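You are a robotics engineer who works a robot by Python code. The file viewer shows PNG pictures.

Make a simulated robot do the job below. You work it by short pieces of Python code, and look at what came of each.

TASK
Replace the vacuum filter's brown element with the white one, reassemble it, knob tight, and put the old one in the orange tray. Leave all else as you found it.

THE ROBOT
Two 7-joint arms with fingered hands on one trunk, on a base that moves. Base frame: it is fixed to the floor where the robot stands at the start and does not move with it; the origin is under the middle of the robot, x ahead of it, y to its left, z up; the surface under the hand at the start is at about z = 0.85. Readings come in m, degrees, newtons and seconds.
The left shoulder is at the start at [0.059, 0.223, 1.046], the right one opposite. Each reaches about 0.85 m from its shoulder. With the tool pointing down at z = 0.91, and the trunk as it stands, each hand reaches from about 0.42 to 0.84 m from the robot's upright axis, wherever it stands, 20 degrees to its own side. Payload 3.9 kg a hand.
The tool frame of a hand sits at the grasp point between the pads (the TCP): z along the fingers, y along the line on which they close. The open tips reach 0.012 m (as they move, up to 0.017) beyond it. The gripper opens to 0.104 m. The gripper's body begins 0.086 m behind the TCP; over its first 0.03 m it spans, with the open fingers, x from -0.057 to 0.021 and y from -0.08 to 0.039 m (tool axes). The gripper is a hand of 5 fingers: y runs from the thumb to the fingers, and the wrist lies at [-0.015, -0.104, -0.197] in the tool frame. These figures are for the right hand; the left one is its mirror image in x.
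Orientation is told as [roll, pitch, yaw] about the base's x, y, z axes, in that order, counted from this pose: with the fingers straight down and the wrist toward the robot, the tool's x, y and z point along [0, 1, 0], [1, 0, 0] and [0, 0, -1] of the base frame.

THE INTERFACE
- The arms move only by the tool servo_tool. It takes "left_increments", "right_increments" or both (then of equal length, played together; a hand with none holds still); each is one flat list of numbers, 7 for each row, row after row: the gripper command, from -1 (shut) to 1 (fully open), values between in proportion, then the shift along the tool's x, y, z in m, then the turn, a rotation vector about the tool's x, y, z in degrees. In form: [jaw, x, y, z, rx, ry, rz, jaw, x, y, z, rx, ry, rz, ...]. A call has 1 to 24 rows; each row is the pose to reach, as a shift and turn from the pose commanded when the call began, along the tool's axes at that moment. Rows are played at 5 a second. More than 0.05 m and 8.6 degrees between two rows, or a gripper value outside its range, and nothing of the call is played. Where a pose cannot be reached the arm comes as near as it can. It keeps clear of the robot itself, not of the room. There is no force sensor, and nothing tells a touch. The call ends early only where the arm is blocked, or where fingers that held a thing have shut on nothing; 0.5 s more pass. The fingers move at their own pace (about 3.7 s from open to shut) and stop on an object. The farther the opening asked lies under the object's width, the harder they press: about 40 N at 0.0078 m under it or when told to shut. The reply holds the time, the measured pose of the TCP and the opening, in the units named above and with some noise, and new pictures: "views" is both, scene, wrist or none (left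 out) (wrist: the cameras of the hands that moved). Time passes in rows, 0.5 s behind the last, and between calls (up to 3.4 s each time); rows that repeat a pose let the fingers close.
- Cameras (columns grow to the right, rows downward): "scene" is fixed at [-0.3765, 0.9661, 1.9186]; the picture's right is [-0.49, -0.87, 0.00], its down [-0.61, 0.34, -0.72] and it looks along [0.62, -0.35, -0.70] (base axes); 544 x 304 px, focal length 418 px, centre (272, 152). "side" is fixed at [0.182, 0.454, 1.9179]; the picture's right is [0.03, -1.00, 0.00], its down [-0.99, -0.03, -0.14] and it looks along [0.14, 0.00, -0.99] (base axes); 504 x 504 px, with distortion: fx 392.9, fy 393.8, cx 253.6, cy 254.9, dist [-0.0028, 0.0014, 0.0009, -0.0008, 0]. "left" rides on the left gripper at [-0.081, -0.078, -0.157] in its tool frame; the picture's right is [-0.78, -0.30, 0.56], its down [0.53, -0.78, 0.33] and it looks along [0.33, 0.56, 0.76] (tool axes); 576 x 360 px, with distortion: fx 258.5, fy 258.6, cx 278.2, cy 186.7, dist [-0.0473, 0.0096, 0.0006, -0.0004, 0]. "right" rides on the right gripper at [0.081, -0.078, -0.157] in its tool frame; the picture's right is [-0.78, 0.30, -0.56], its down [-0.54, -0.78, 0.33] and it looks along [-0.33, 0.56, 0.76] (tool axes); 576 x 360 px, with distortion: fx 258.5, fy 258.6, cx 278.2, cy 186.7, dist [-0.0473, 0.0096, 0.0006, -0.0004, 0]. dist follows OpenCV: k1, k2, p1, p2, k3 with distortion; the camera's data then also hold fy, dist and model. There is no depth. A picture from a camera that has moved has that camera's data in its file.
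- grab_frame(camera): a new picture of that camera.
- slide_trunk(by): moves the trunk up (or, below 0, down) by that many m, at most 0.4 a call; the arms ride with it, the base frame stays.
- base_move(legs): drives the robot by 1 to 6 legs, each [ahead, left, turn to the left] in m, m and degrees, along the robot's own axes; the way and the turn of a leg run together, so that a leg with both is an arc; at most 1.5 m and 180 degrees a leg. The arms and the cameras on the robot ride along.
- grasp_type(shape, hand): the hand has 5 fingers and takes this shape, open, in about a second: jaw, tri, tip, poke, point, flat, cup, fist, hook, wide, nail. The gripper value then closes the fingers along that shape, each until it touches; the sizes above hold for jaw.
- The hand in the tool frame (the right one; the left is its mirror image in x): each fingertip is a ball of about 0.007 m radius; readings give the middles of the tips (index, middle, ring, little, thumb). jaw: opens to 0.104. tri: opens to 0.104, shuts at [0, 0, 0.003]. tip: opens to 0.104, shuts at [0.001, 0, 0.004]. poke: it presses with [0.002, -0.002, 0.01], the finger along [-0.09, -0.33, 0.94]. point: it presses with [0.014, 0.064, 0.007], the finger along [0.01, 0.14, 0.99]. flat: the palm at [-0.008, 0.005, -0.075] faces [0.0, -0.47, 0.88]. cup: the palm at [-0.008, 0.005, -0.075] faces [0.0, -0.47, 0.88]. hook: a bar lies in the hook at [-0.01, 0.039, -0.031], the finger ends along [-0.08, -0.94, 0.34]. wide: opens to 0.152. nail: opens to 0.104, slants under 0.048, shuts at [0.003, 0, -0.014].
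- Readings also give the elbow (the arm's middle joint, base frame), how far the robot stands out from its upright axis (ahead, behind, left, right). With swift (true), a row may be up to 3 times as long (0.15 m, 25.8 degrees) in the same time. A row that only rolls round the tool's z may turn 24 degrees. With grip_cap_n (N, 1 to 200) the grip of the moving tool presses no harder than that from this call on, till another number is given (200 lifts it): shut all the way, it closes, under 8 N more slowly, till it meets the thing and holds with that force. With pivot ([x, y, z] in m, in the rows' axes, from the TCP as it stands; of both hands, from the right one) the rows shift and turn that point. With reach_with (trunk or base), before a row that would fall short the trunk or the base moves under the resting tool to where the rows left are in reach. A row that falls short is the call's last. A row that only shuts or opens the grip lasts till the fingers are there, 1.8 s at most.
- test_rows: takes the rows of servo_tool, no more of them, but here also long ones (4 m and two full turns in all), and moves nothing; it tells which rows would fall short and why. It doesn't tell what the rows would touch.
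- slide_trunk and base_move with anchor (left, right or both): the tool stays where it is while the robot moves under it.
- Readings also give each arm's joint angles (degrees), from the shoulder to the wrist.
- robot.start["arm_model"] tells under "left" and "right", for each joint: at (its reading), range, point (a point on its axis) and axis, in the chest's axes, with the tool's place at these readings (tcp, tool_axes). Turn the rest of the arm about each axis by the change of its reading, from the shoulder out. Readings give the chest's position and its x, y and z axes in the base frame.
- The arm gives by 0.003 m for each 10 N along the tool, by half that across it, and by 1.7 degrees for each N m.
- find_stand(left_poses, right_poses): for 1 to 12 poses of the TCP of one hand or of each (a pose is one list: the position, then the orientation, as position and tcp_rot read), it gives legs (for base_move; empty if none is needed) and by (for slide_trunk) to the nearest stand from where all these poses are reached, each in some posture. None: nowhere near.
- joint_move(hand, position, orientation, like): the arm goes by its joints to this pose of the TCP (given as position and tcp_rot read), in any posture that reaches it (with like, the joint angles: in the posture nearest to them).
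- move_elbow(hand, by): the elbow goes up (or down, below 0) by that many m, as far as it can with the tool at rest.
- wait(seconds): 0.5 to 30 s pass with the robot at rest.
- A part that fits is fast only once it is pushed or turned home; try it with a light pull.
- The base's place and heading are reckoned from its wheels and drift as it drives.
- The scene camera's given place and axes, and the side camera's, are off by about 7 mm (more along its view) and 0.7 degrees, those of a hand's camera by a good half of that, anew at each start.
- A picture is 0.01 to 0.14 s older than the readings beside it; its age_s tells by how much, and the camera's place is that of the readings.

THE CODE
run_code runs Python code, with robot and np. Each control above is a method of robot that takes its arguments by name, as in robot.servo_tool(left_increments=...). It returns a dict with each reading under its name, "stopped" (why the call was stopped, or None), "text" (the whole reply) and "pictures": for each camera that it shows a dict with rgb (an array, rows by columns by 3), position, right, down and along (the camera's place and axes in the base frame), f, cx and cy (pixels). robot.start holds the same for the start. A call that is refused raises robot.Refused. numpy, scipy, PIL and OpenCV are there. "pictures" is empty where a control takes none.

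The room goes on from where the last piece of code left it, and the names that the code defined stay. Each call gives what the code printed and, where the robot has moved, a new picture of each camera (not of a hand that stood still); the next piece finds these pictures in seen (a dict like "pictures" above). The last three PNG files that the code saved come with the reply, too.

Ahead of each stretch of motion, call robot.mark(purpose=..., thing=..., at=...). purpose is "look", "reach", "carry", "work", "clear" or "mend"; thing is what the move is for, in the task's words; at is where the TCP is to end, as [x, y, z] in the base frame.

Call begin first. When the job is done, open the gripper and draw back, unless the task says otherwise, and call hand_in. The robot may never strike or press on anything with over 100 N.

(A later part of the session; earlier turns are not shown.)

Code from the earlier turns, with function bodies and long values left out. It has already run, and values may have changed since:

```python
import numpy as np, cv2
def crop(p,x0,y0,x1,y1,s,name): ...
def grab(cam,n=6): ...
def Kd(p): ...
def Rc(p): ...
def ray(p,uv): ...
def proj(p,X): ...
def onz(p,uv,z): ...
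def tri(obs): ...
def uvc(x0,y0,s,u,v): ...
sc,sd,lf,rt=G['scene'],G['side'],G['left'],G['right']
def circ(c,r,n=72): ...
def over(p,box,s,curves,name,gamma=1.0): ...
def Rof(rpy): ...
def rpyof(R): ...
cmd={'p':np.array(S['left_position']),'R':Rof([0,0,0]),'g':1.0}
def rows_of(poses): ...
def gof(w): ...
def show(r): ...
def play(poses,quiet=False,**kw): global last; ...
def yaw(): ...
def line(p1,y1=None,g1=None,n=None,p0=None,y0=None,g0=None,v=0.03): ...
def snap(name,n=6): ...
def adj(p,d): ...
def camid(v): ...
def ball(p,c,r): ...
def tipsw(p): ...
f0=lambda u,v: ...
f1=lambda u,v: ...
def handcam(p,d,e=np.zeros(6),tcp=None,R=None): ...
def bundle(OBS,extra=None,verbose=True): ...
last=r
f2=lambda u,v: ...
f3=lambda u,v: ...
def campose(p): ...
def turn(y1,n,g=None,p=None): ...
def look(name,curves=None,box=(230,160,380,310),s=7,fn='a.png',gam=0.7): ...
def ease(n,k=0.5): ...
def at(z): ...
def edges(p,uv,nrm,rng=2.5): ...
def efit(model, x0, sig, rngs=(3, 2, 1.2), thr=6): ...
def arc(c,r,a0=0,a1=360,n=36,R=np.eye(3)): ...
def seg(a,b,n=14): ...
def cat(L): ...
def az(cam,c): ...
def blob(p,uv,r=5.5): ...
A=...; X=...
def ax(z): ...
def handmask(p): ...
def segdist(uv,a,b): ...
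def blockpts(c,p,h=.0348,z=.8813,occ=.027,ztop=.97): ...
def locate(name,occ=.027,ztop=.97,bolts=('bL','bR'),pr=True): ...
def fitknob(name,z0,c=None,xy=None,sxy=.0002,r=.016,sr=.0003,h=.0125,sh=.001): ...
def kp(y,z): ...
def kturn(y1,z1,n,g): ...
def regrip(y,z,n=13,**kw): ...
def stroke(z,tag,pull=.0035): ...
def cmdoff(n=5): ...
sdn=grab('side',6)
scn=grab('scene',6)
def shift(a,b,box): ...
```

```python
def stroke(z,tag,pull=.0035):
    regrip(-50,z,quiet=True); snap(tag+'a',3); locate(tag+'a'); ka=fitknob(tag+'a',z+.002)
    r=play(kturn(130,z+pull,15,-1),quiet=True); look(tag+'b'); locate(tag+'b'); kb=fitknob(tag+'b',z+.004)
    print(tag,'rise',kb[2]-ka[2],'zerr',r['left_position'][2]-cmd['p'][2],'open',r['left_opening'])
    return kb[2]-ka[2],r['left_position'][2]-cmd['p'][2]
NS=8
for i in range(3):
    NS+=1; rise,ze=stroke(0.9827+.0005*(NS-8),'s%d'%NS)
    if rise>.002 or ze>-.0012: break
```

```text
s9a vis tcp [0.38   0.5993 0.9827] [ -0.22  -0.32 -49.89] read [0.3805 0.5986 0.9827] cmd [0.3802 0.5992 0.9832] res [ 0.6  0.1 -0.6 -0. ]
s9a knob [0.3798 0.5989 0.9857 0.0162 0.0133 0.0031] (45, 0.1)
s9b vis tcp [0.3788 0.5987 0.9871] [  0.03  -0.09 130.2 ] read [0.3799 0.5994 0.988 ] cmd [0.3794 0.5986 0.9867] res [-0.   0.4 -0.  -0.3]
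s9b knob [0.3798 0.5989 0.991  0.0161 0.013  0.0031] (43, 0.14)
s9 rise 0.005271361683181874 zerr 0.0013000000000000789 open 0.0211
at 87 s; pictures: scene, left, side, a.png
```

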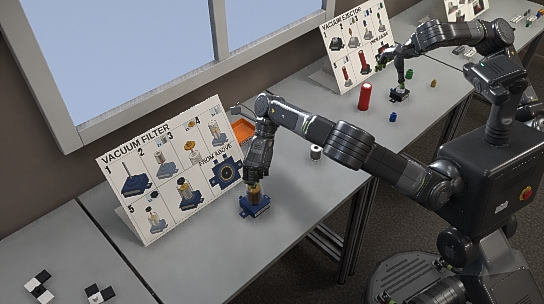

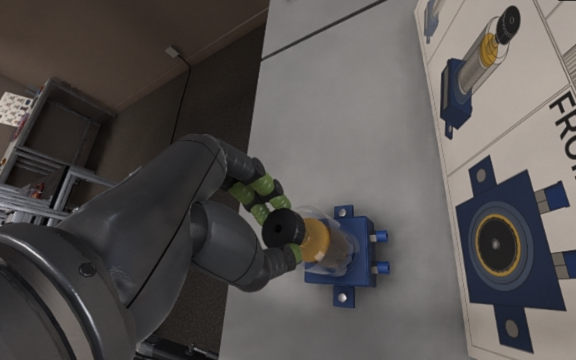

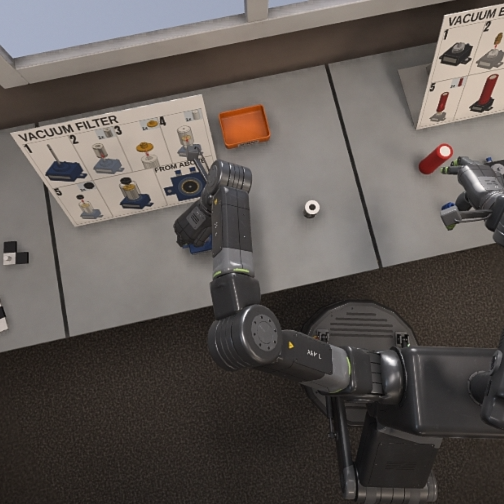

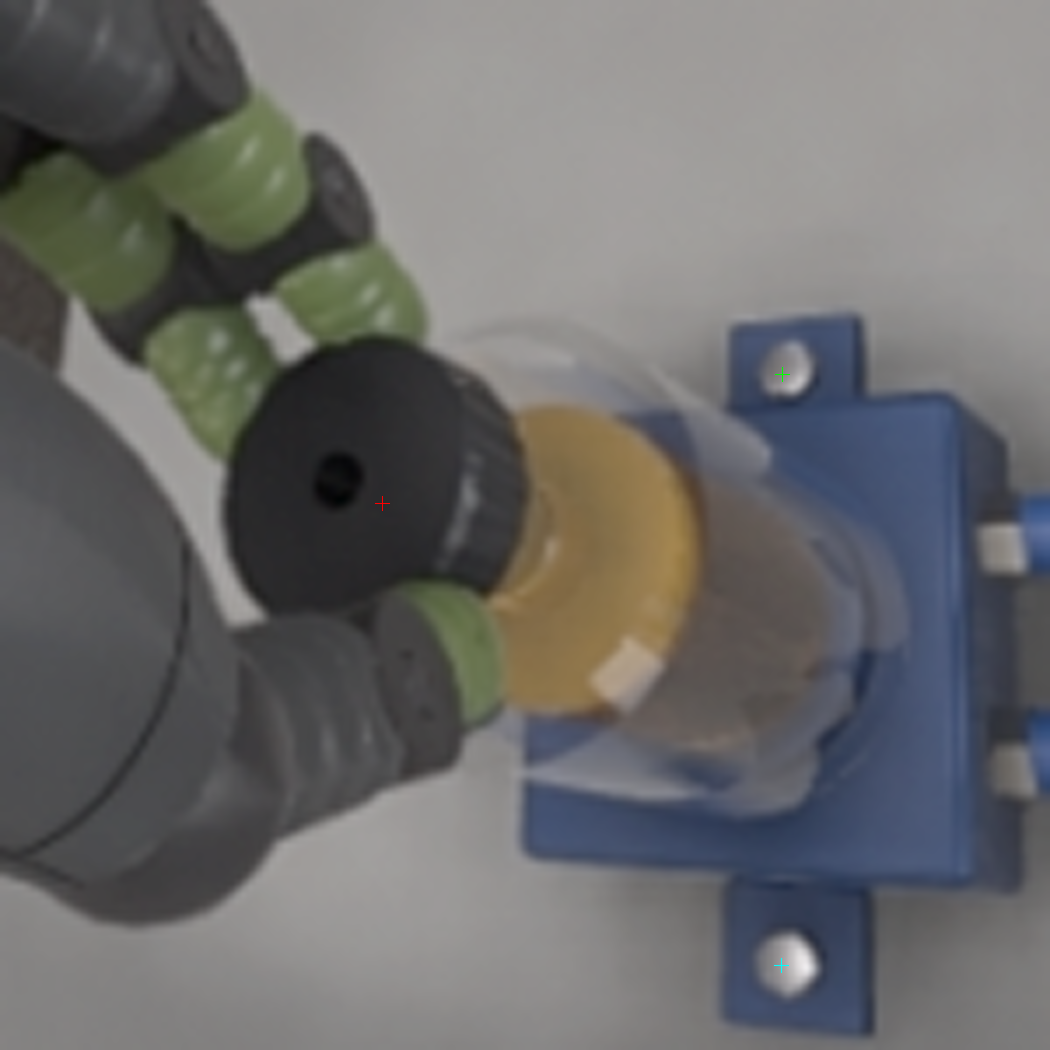

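```python
from scipy.interpolate import PchipInterpolator
def path(way,y1=None,g=None,v=0.03,n=None,rc=0.03,ys=(0,1)):
    # polyline with rounded corners, eased in time
    Pts=[cmd['p']]+[np.array(w,float) for w in way]; dense=[Pts[0]]
    for i in range(1,len(Pts)-1):
        a,b,c=Pts[i-1:i+2]; r_=rc[i-1] if np.ndim(rc) else rc
        la,lc=np.linalg.norm(b-a),np.linalg.norm(c-b)
        u=b+(a-b)/la*min(r_,la*(1 if i==1 else .5)); w=b+(c-b)/lc*min(r_,lc*(1 if i==len(Pts)-2 else .5))
        dense+=[(1-t)**2*u+2*t*(1-t)*b+t*t*w for t in np.linspace(0,1,12)]
    dense=np.array(dense+[Pts[-1]]); L=np.r_[0,np.cumsum(np.linalg.norm(np.diff(dense,axis=0),axis=1)+1e-9)]
    y0=yaw(); y1=y0 if y1 is None else y1; g=cmd['g'] if g is None else g
    if n is None: n=int(min(24,max(3,np.ceil(max(L[-1]/v*1.35,abs(y1-y0)/6.4)))))
    s=ease(n,.8)*L[-1]; sy=ease(n,.3)
    return [(g(k/L[-1]) if callable(g) else g,np.array([np.interp(k,L,dense[:,j]) for j in range(3)]),Rof([0,0,y0+(y1-y0)*q])) for k,q in zip(s,sy)]
KP=np.array([0.305,0.50]); 
robot.mark(purpose='carry',thing='knob',at=[KP[0],KP[1],0.864])
p0=cmd['p']
r=play(path([[p0[0],p0[1],1.035],[0.34,0.545,1.025]],y1=70,rc=.02))
a=look('k1',box=(180,100,420,320),s=5)
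scn=grab('scene',4); crop(scn,225,150,305,230,12,'b.png')
```

```text
stopped None t 89.3 pos [0.3403, 0.5455, 1.0253] rot [0.1, 0.1, 70.2] open 0.0203
  cmd [0.34  0.545 1.025] [ 0.  0. 70.] err mm [0.3 0.5 0.3]
  tips [[-0.0103, 0.0176, 0.0039], [0.009, 0.018, 0.0036], [0.0255, -0.0038, -0.0661], [0.0373, -0.0052, -0.0713], [-0.0004, -0.0213, 0.0032]] 
  q [36.3, 127.6, -18.2, 115.8, 88.5, -81.6, 84.1] elbow [-0.0076, 0.4866, 1.2319]
at 89 s; pictures: scene, left, side, a.png, b.png
```

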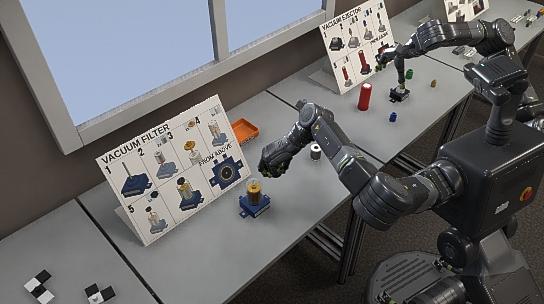

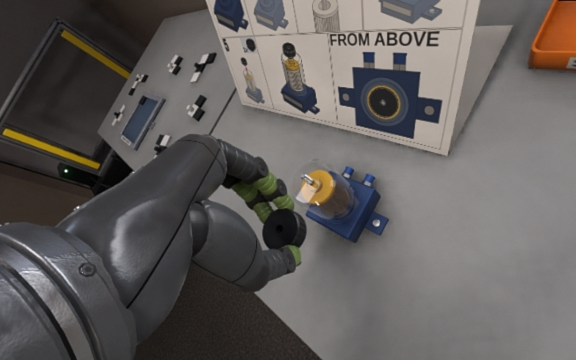

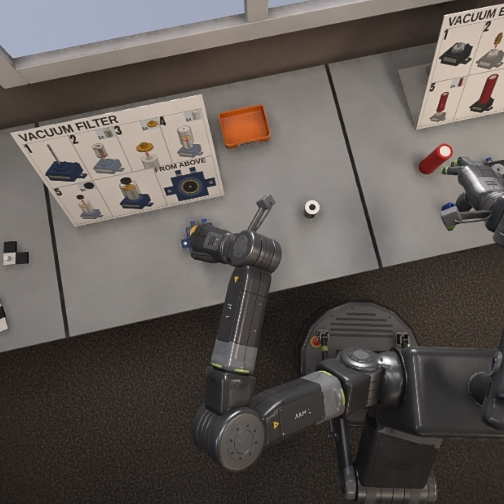

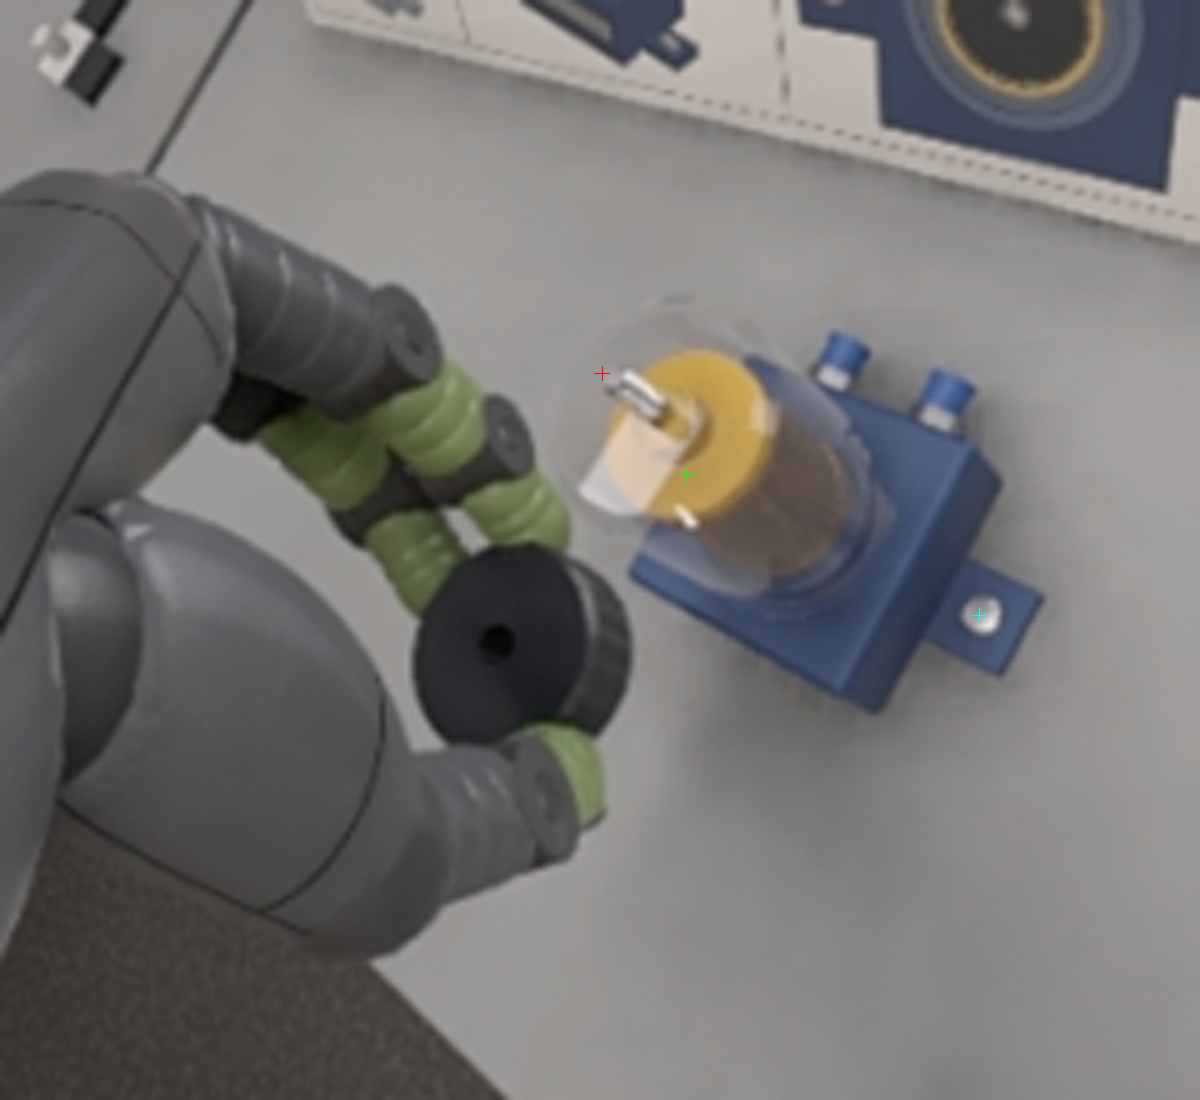

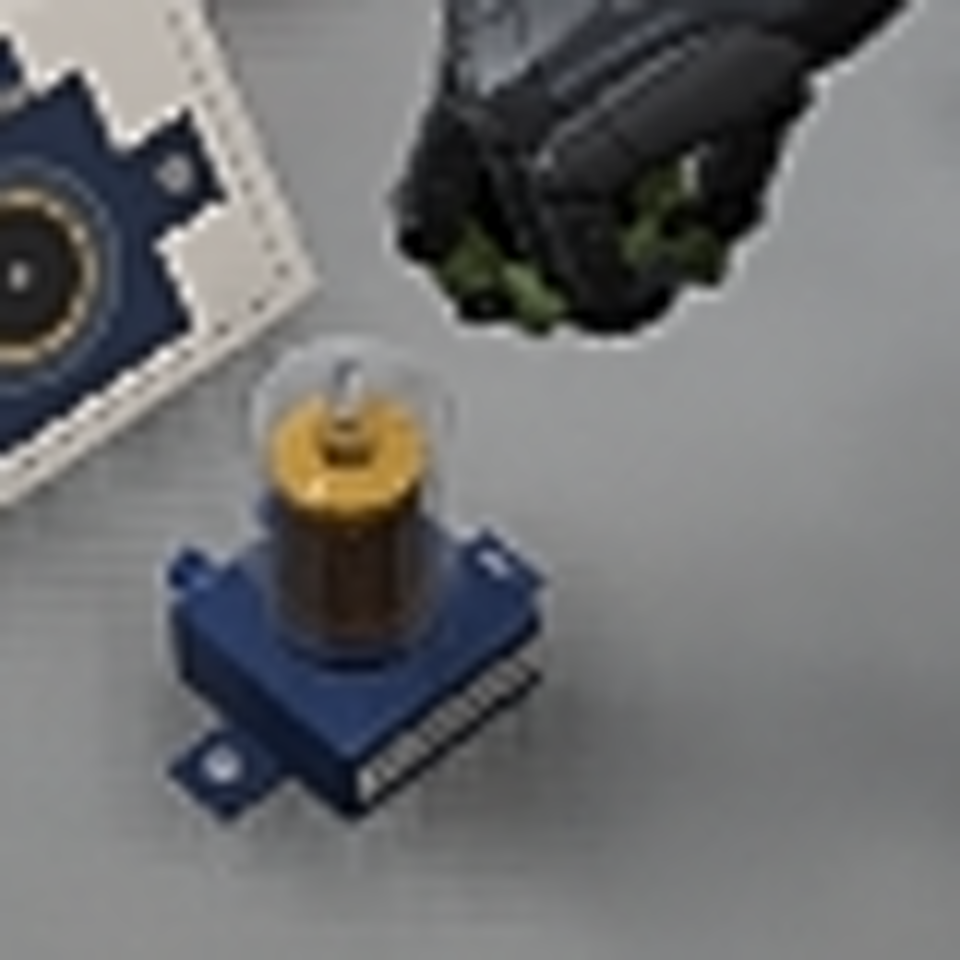

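```python
c=locate('k1',bolts=('bR',))
over(c,(285,150,375,235),12,[],'a.png',1.0)
over(c,(285,150,375,235),12,[circ(ax(.976),.003),circ(ax(.9625),.003),circ(ax(.9605),.024),circ(ax(.939),.019),circ(ax(.939),.007),circ(ax(.952),.007),circ(ax(.8813),.024)],'b.png',1.0)
print([onz(A['sc'],uvc(225,150,12,347,368),z) for z in (.972,.976,.98)])
print(fitknob('k1',1.029,c=c,xy=c['tt'][:2],sxy=.002,r=.01623,sr=.00003,h=.0129,sh=.0002)[:3]-c['tt'])
```

```text
k1 vis tcp [0.3399 0.5459 1.0254] [ 0.11  0.09 70.2 ] read [0.3403 0.5455 1.0253] cmd [0.34  0.545 1.025] res [-0.1  0. ]
[array([0.3824, 0.5967, 0.972 ]), array([0.3792, 0.5983, 0.976 ]), array([0.376 , 0.5999, 0.98  ])]
k1 knob [0.3408 0.5448 1.0285 0.0162 0.0129 0.0031] (45, 0.11)
[ 0.0008 -0.0011  0.0031]
at 89 s; pictures: a.png, b.png
```

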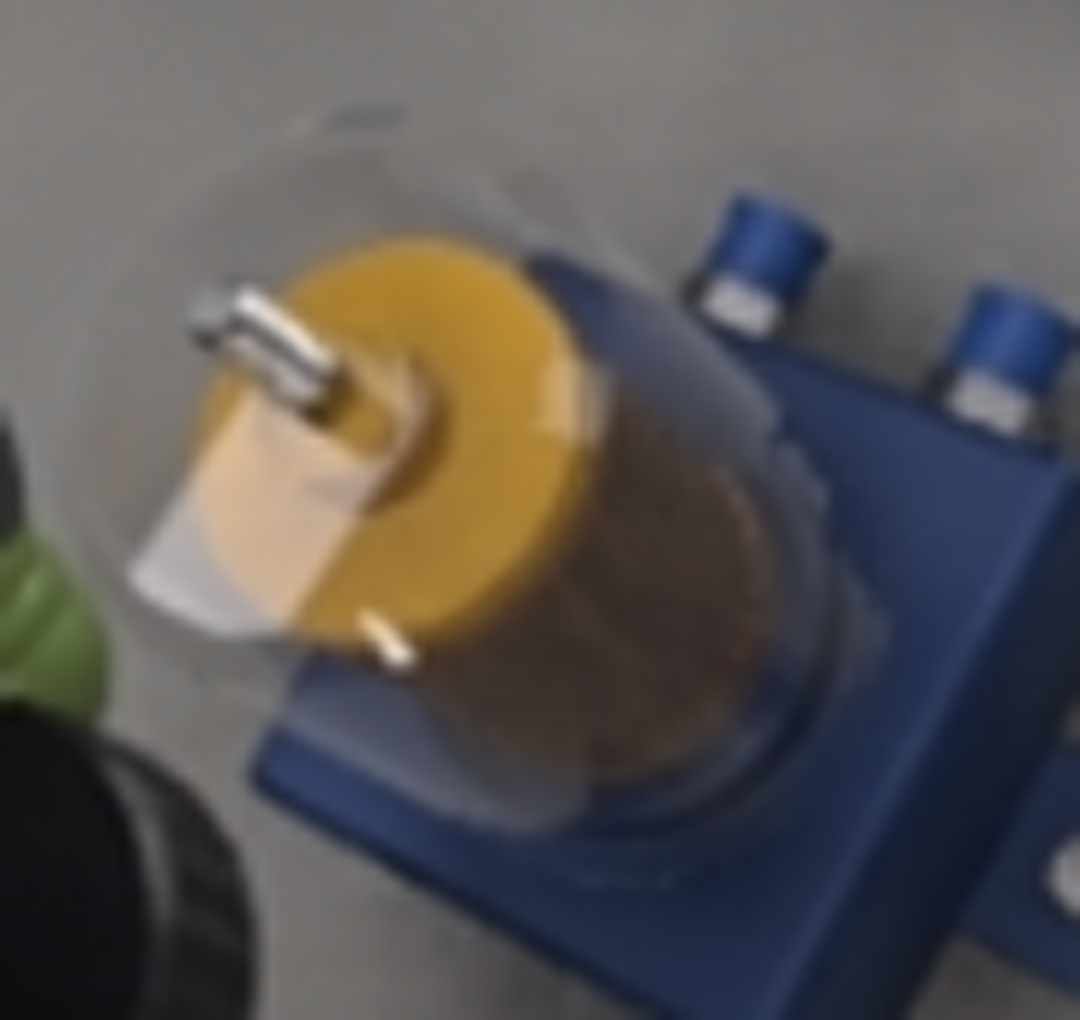

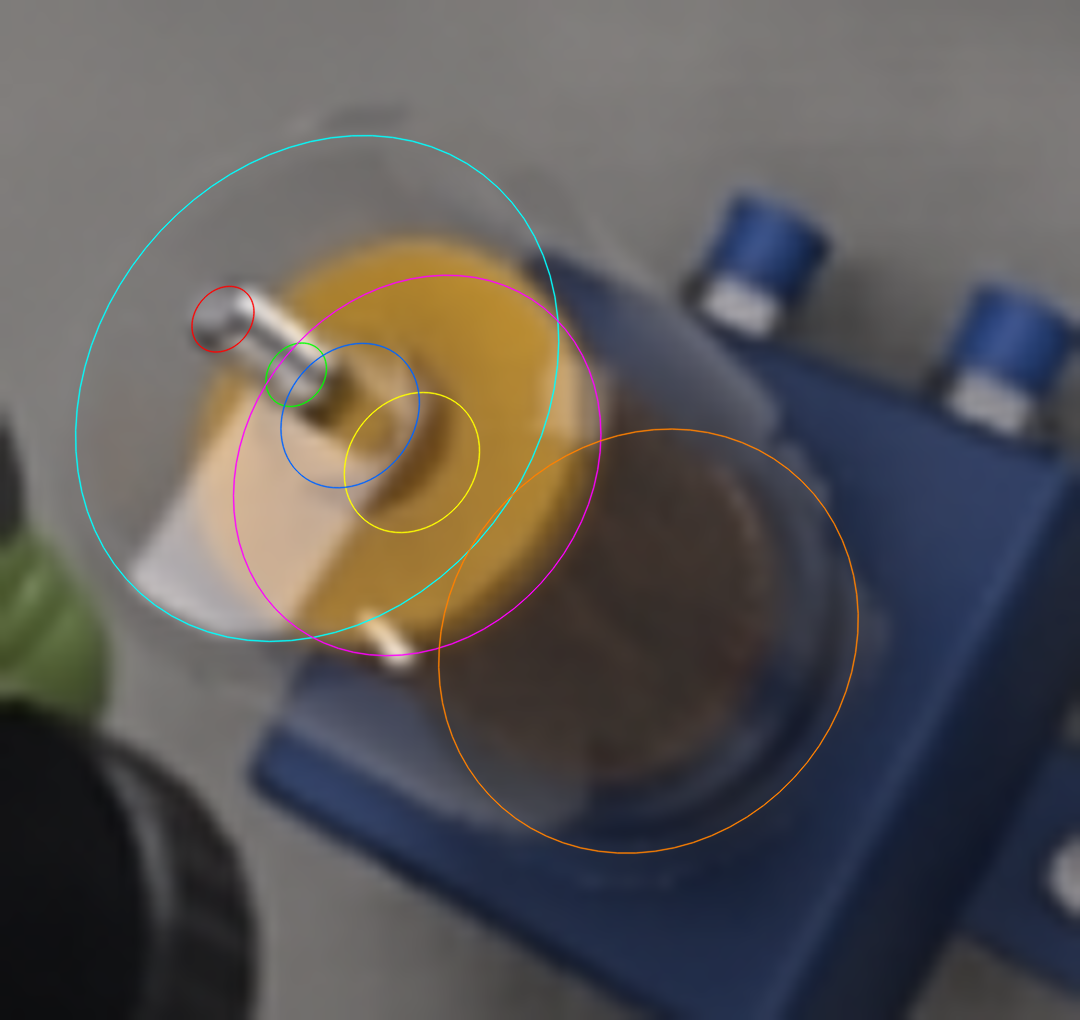

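```python
def fitel(cams,c0,sig=(.002,.002,.002,.001,.003,.001),r=.019,h=.048,rb=.0085,masked=False):
    def model(x):
        out=[]
        for c in cams:
            a=az(c,np.array(c0)); out.append((c,c)+cat([arc(x[:3],x[3],a+95,a+265,30),arc(x[:3],x[5],n=24)]+([] if masked else [arc(x[:3],x[3],a-60,a+60,16)])))
        return out
    x,q=efit(model,[*c0,r,h,rb],sig,rngs=(2.5,1.5,1)); print('el',x,q); return x
xw=fitel([A['v0'],A['v1'],A['v2']],X['W'])
over(A['v2'],(295,15,355,80),14,[circ(xw[:3],xw[3]),circ([xw[0],xw[1],.8525],xw[3])],'b.png',.8)
r=play(path([[KP[0],KP[1],0.98],[KP[0],KP[1],0.8675]],y1=20,rc=.05,n=11))
a=look('k2',box=(200,140,400,320),s=6)
```

```text
el [0.4679 0.3058 0.9005 0.0191 0.048  0.0084] (210, 0.1)
stopped None t 92.1 pos [0.3044, 0.4993, 0.8697] rot [-0.1, -0.2, 20.1] open 0.0214
  cmd [0.305  0.5    0.8675] [ 0.  0. 20.] err mm [-0.6 -0.7  2.2]
  tips [[-0.0075, 0.0191, 0.0034], [0.009, 0.018, 0.0036], [0.0255, -0.0038, -0.0661], [0.0373, -0.0052, -0.0713], [-0.002, -0.0227, 0.0028]] 
  q [61.5, 128.5, -65.9, 132.9, 75.6, -38.3, 43.7] elbow [-0.0814, 0.4899, 1.1717]
at 92 s; pictures: scene, left, side, b.png, a.png
```

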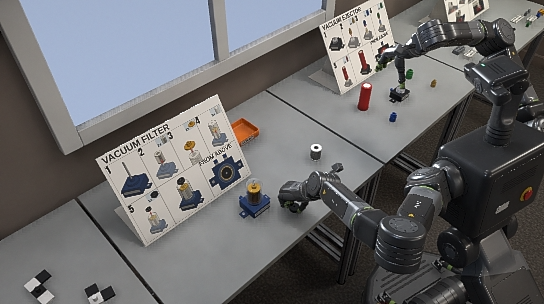

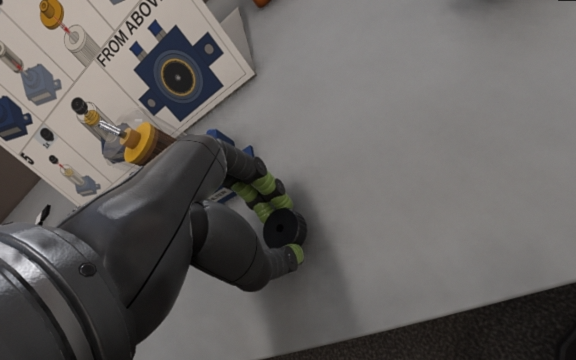

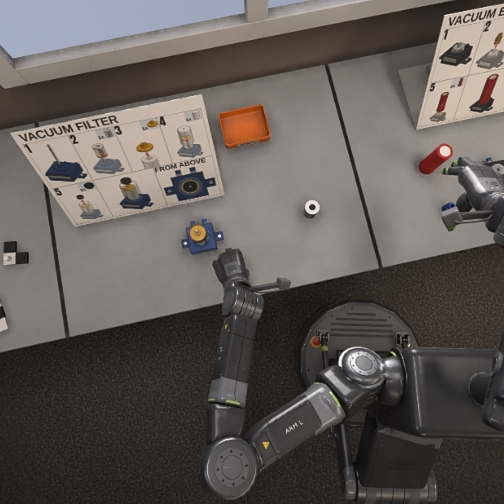

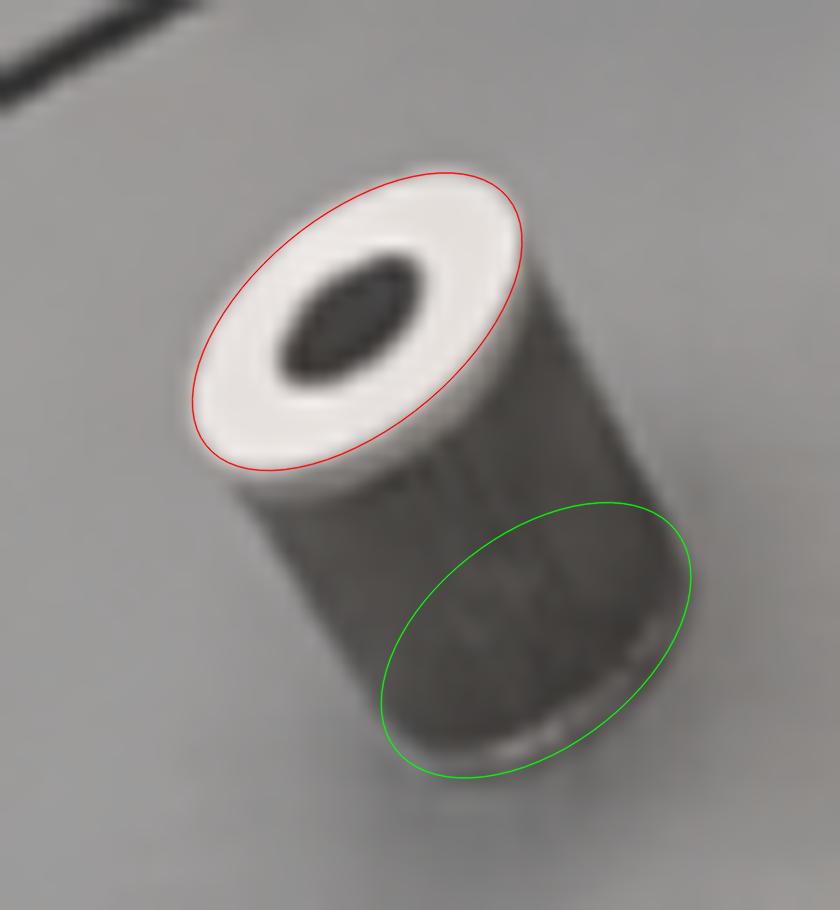

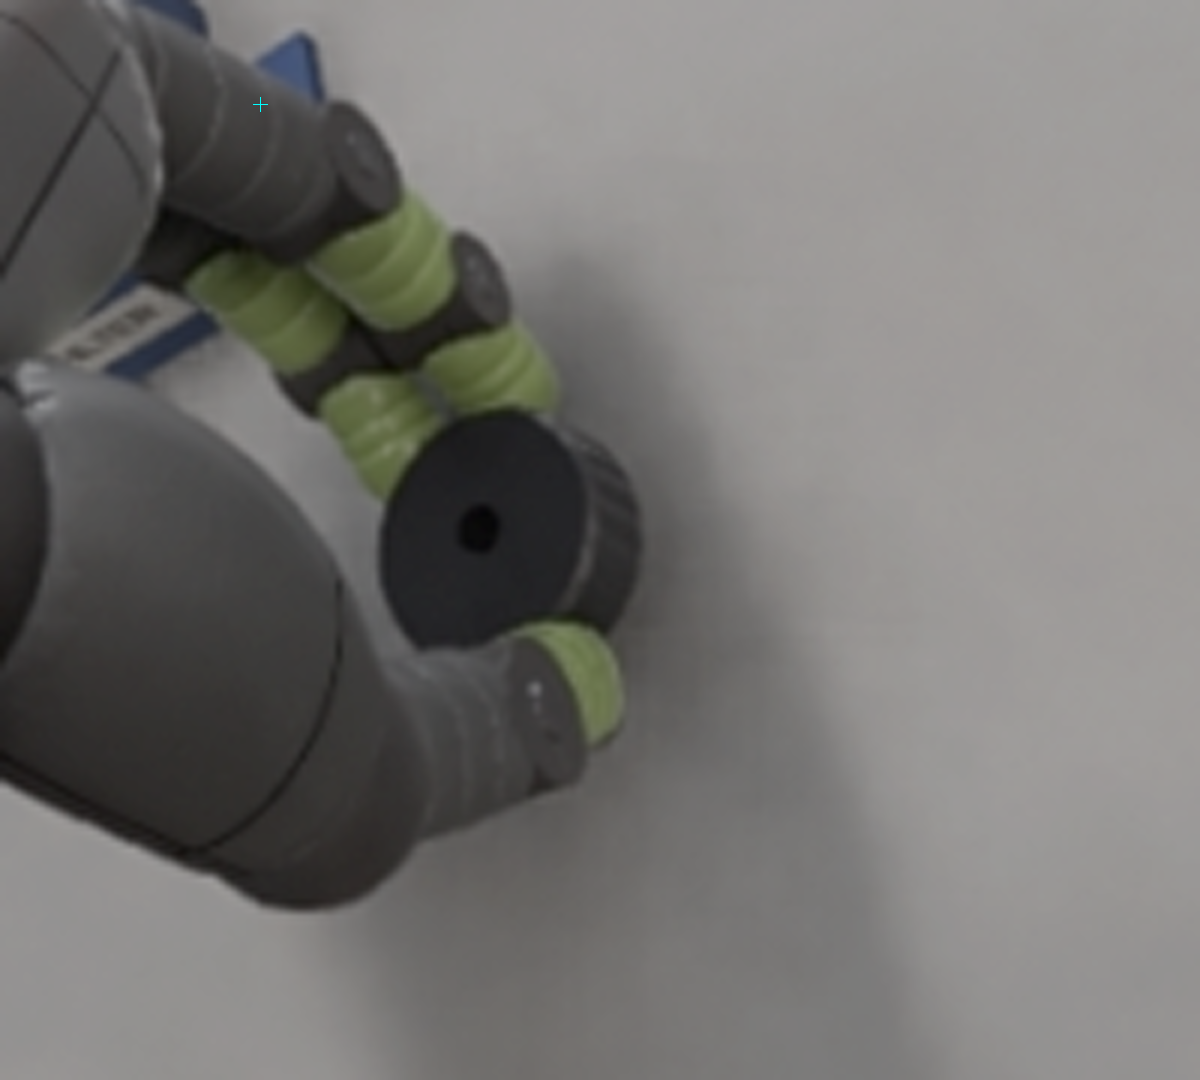

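```python
robot.mark(purpose='clear',thing='knob',at=[KP[0],KP[1],0.90])
r=play([(gof(.052),cmd['p'],cmd['R'])])
a=look('k3',box=(200,140,400,320),s=5,fn='b.png')
kk=fitknob('k3',.872,c=a,xy=a['tt'][:2],sxy=.002,r=.01623,sr=.00003,h=.0129,sh=.0002)
over(a,(80,100,180,190),10,[circ(ax(.976),.003),circ(ax(.9605),.026),circ(ax(.9445),.0195),circ(ax(.956),.007)],'c.png',.8)
assert abs(kk[2]-.872)<.005
robot.mark(purpose='reach',thing='bowl',at=list(ax(.945)))
r=play(path([[KP[0],KP[1],1.015],ax(1.015),ax(.992)],y1=-20,g=gof(.076),rc=[.05,.02],n=12))
a=look('b1',box=(220,150,400,330),s=6); c=locate('b1')
```

```text
stopped None t 93.8 pos [0.3047, 0.4987, 0.8672] rot [-0.1, -0.1, 20.2] open 0.052
  cmd [0.305  0.5    0.8675] [ 0.  0. 20.] err mm [-0.3 -1.3 -0.3]
  tips [[-0.0081, 0.0336, 0.0034], [0.0082, 0.0324, 0.0049], [0.0253, -0.0071, -0.0572], [0.0364, -0.0083, -0.0619], [0.0005, -0.0349, 0.0032]] 
  q [61.5, 128.2, -66.1, 132.9, 75.1, -38.4, 44.3] elbow [-0.0829, 0.4922, 1.1721]
k3 knob [0.3041 0.4978 0.8713 0.0162 0.0129 0.0031] (62, 0.11)
stopped None t 96.6 pos [0.3795, 0.5994, 0.9931] rot [-0.2, 0.1, -20.2] open 0.073
  cmd [0.3798 0.5989 0.992 ] [  0.   0. -20.] err mm [-0.2731  0.4878  1.1   ]
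  tips [[-0.0078, 0.0446, 0.004], [0.0077, 0.0452, 0.0035], [0.0246, -0.0068, -0.0563], [0.0364, -0.0083, -0.0619], [0.0003, -0.0455, 0.003]] 
  q [61.0, 104.4, -36.0, 82.1, 118.9, -76.9, -36.3] elbow [0.0114, 0.5441, 1.1061]
b1 vis tcp [0.3782 0.5995 0.9934] [ -0.28   0.08 -19.96] read [0.3795 0.5994 0.9931] cmd [0.3798 0.5989 0.992 ] res [ 1.2  0.9 -1.1 -0.8]
at 97 s; pictures: scene, left, side, b.png, c.png, a.png
```

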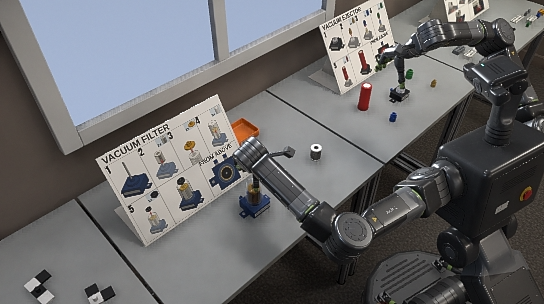

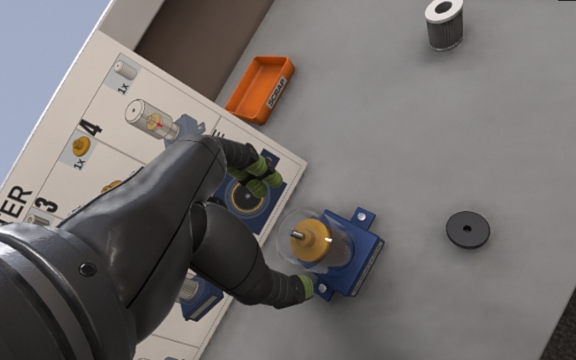

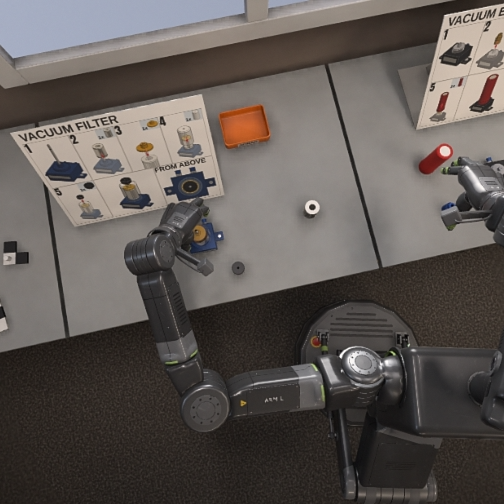

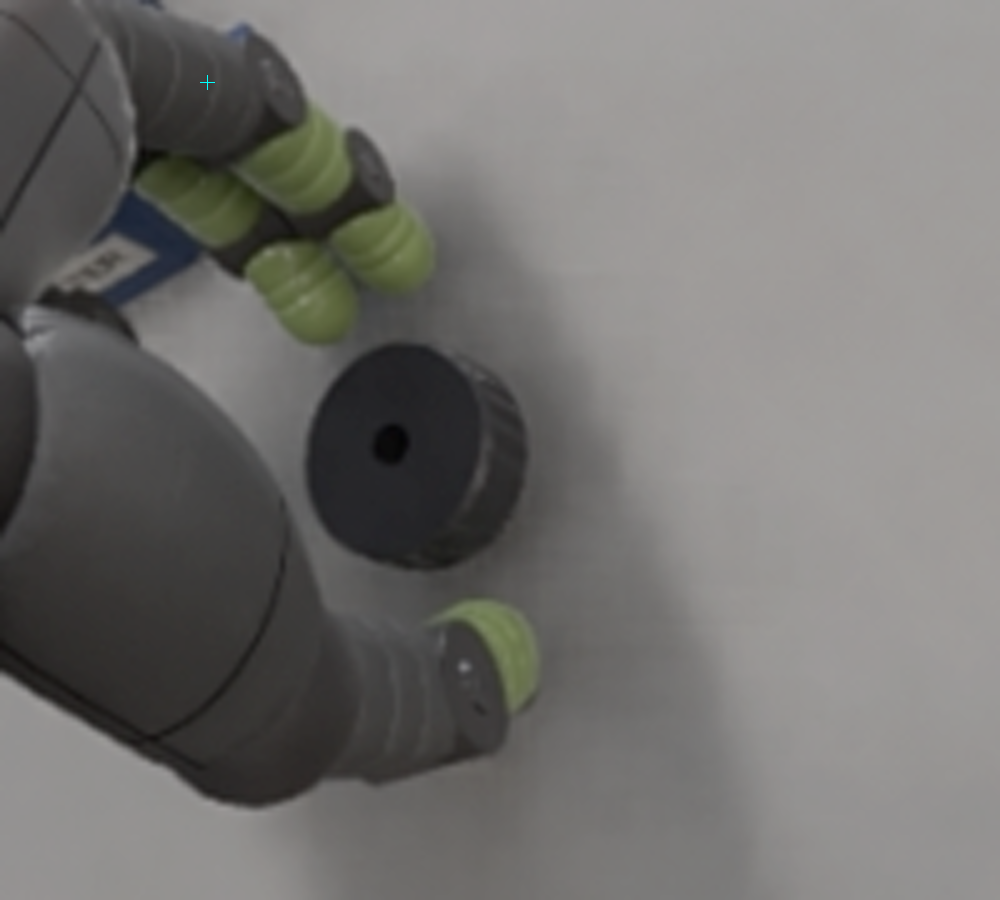

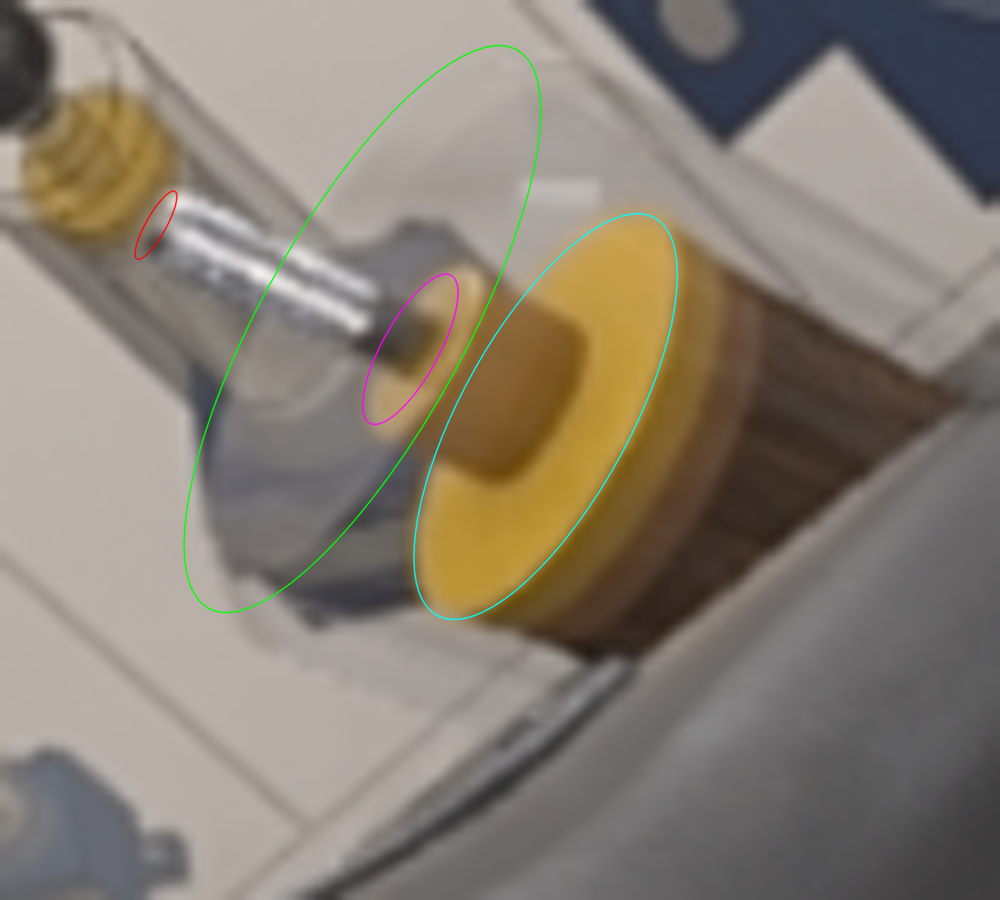

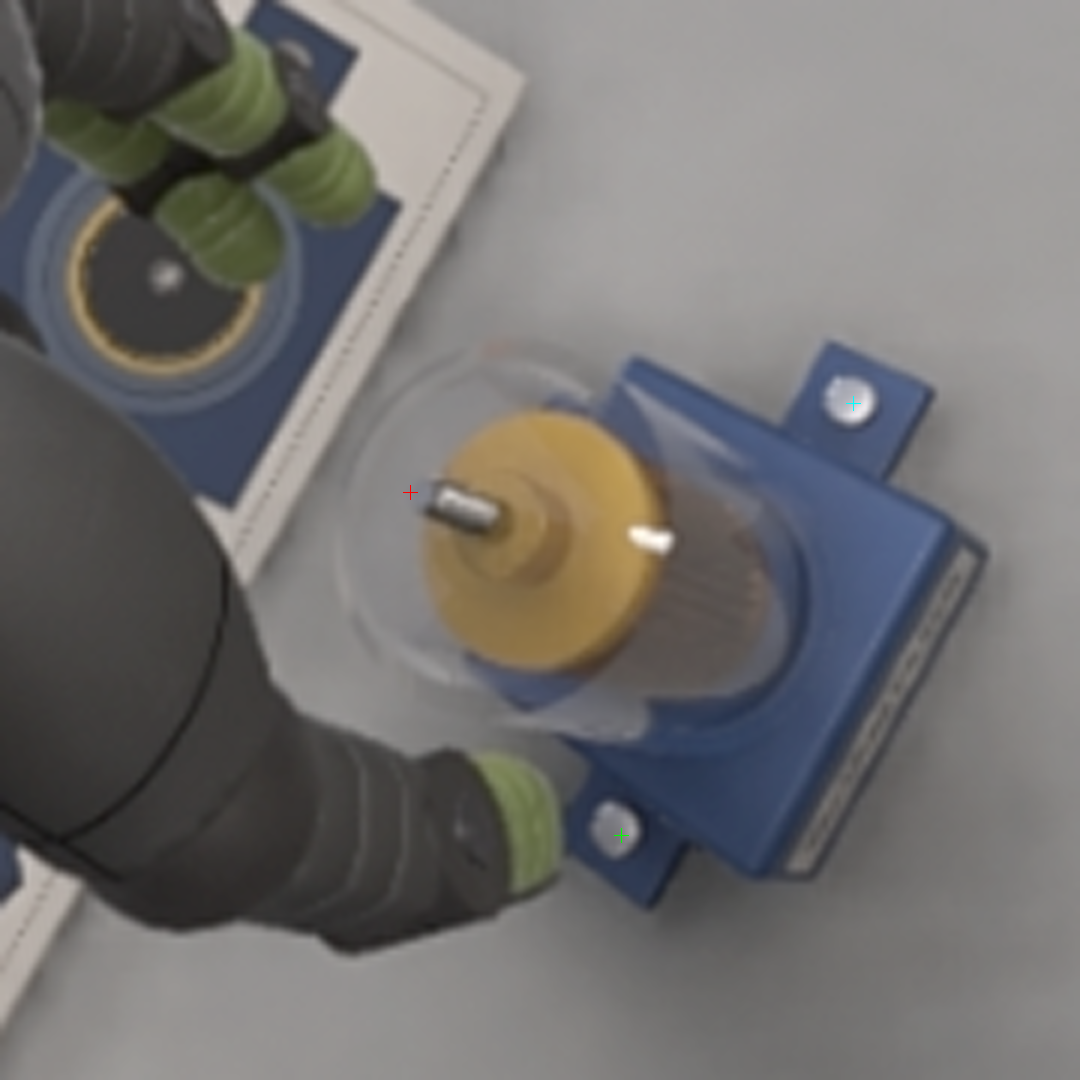

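```python
pb=ax(.944)+[.0008,0,0]
ps=path([pb],n=5); ps+=[(-1,pb,cmd['R'])]
r=play(ps,grip_cap_n=15)
a=look('b2',box=(200,140,400,330),s=6); c=locate('b2')
```

```text
stopped None t 99.7 pos [0.3793, 0.5981, 0.9454] rot [-0.2, 0.1, -20.0] open 0.0478
  cmd [0.3806 0.5989 0.944 ] [  0.   0. -20.] err mm [-1.2731 -0.8122  1.4   ]
  tips [[-0.0085, 0.0307, 0.0043], [0.0098, 0.0327, 0.0043], [0.0242, -0.0067, -0.06], [0.0356, -0.0074, -0.0663], [0.0004, -0.0323, 0.0031]] 
  q [62.5, 106.5, -47.5, 85.6, 122.3, -67.6, -39.7] elbow [0.0046, 0.5404, 1.1079]
b2 vis tcp [0.3782 0.5986 0.945 ] [ -0.37   0.   -19.56] read [0.3793 0.5981 0.9454] cmd [0.3806 0.5989 0.944 ] res [ 2.1  1.2 -2.1 -1.1]
at 100 s; pictures: scene, left, side, a.png
```

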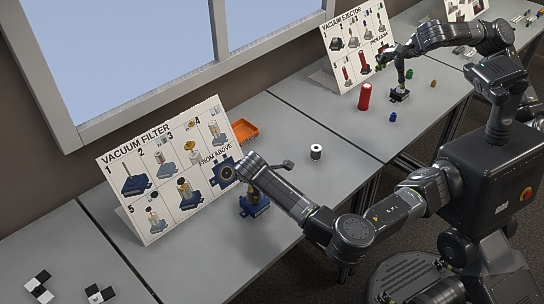

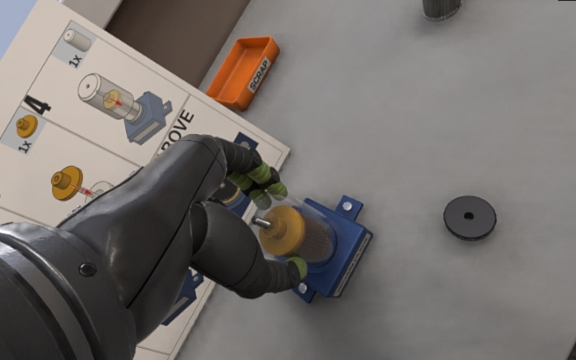

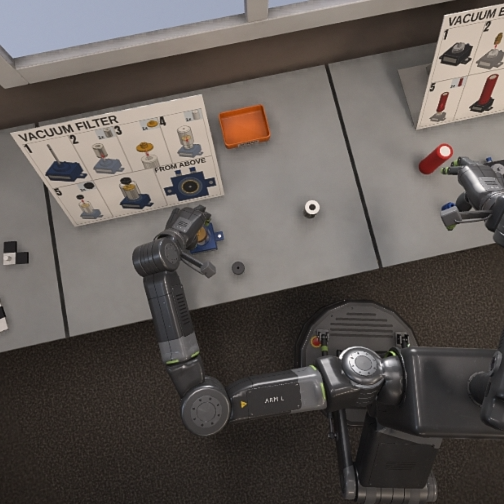

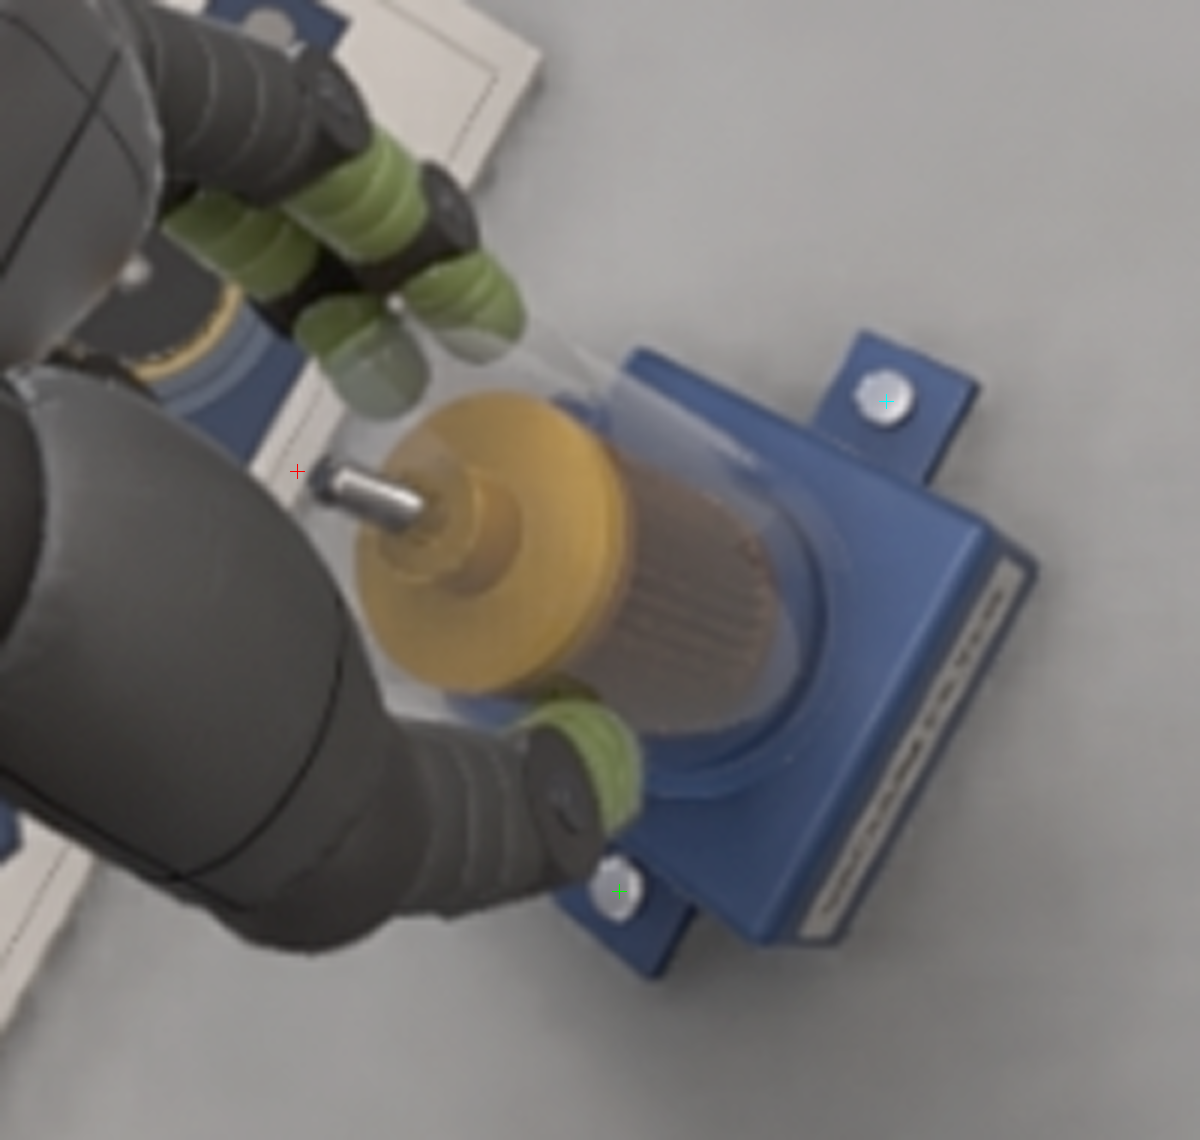

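```python
BP=np.array([0.345,0.385])
robot.mark(purpose='carry',thing='bowl',at=[BP[0],BP[1],0.915])
r=play(path([pb+[0,0,.024]],n=4))
a=look('b3',box=(200,140,400,330),s=6); c=locate('b3')
```

```text
stopped None t 100.9 pos [0.3819, 0.6001, 0.9702] rot [-0.2, 0.1, -20.0] open 0.0474
  cmd [0.3806 0.5989 0.968 ] [  0.   0. -20.] err mm [1.3269 1.1878 2.2   ]
  tips [[-0.0085, 0.0307, 0.0043], [0.0079, 0.0322, 0.004], [0.0248, -0.0048, -0.0653], [0.0369, -0.0065, -0.0691], [0.0004, -0.0323, 0.0031]] 
  q [62.0, 105.2, -41.6, 83.6, 120.3, -72.5, -37.8] elbow [0.012, 0.541, 1.1022]
b3 vis tcp [0.3805 0.5992 0.9694] [ -0.24   0.11 -19.96] read [0.3819 0.6001 0.9702] cmd [0.3806 0.5989 0.968 ] res [ 0.3  0.1 -0.2 -0.1]
at 101 s; pictures: scene, left, side, a.png
```

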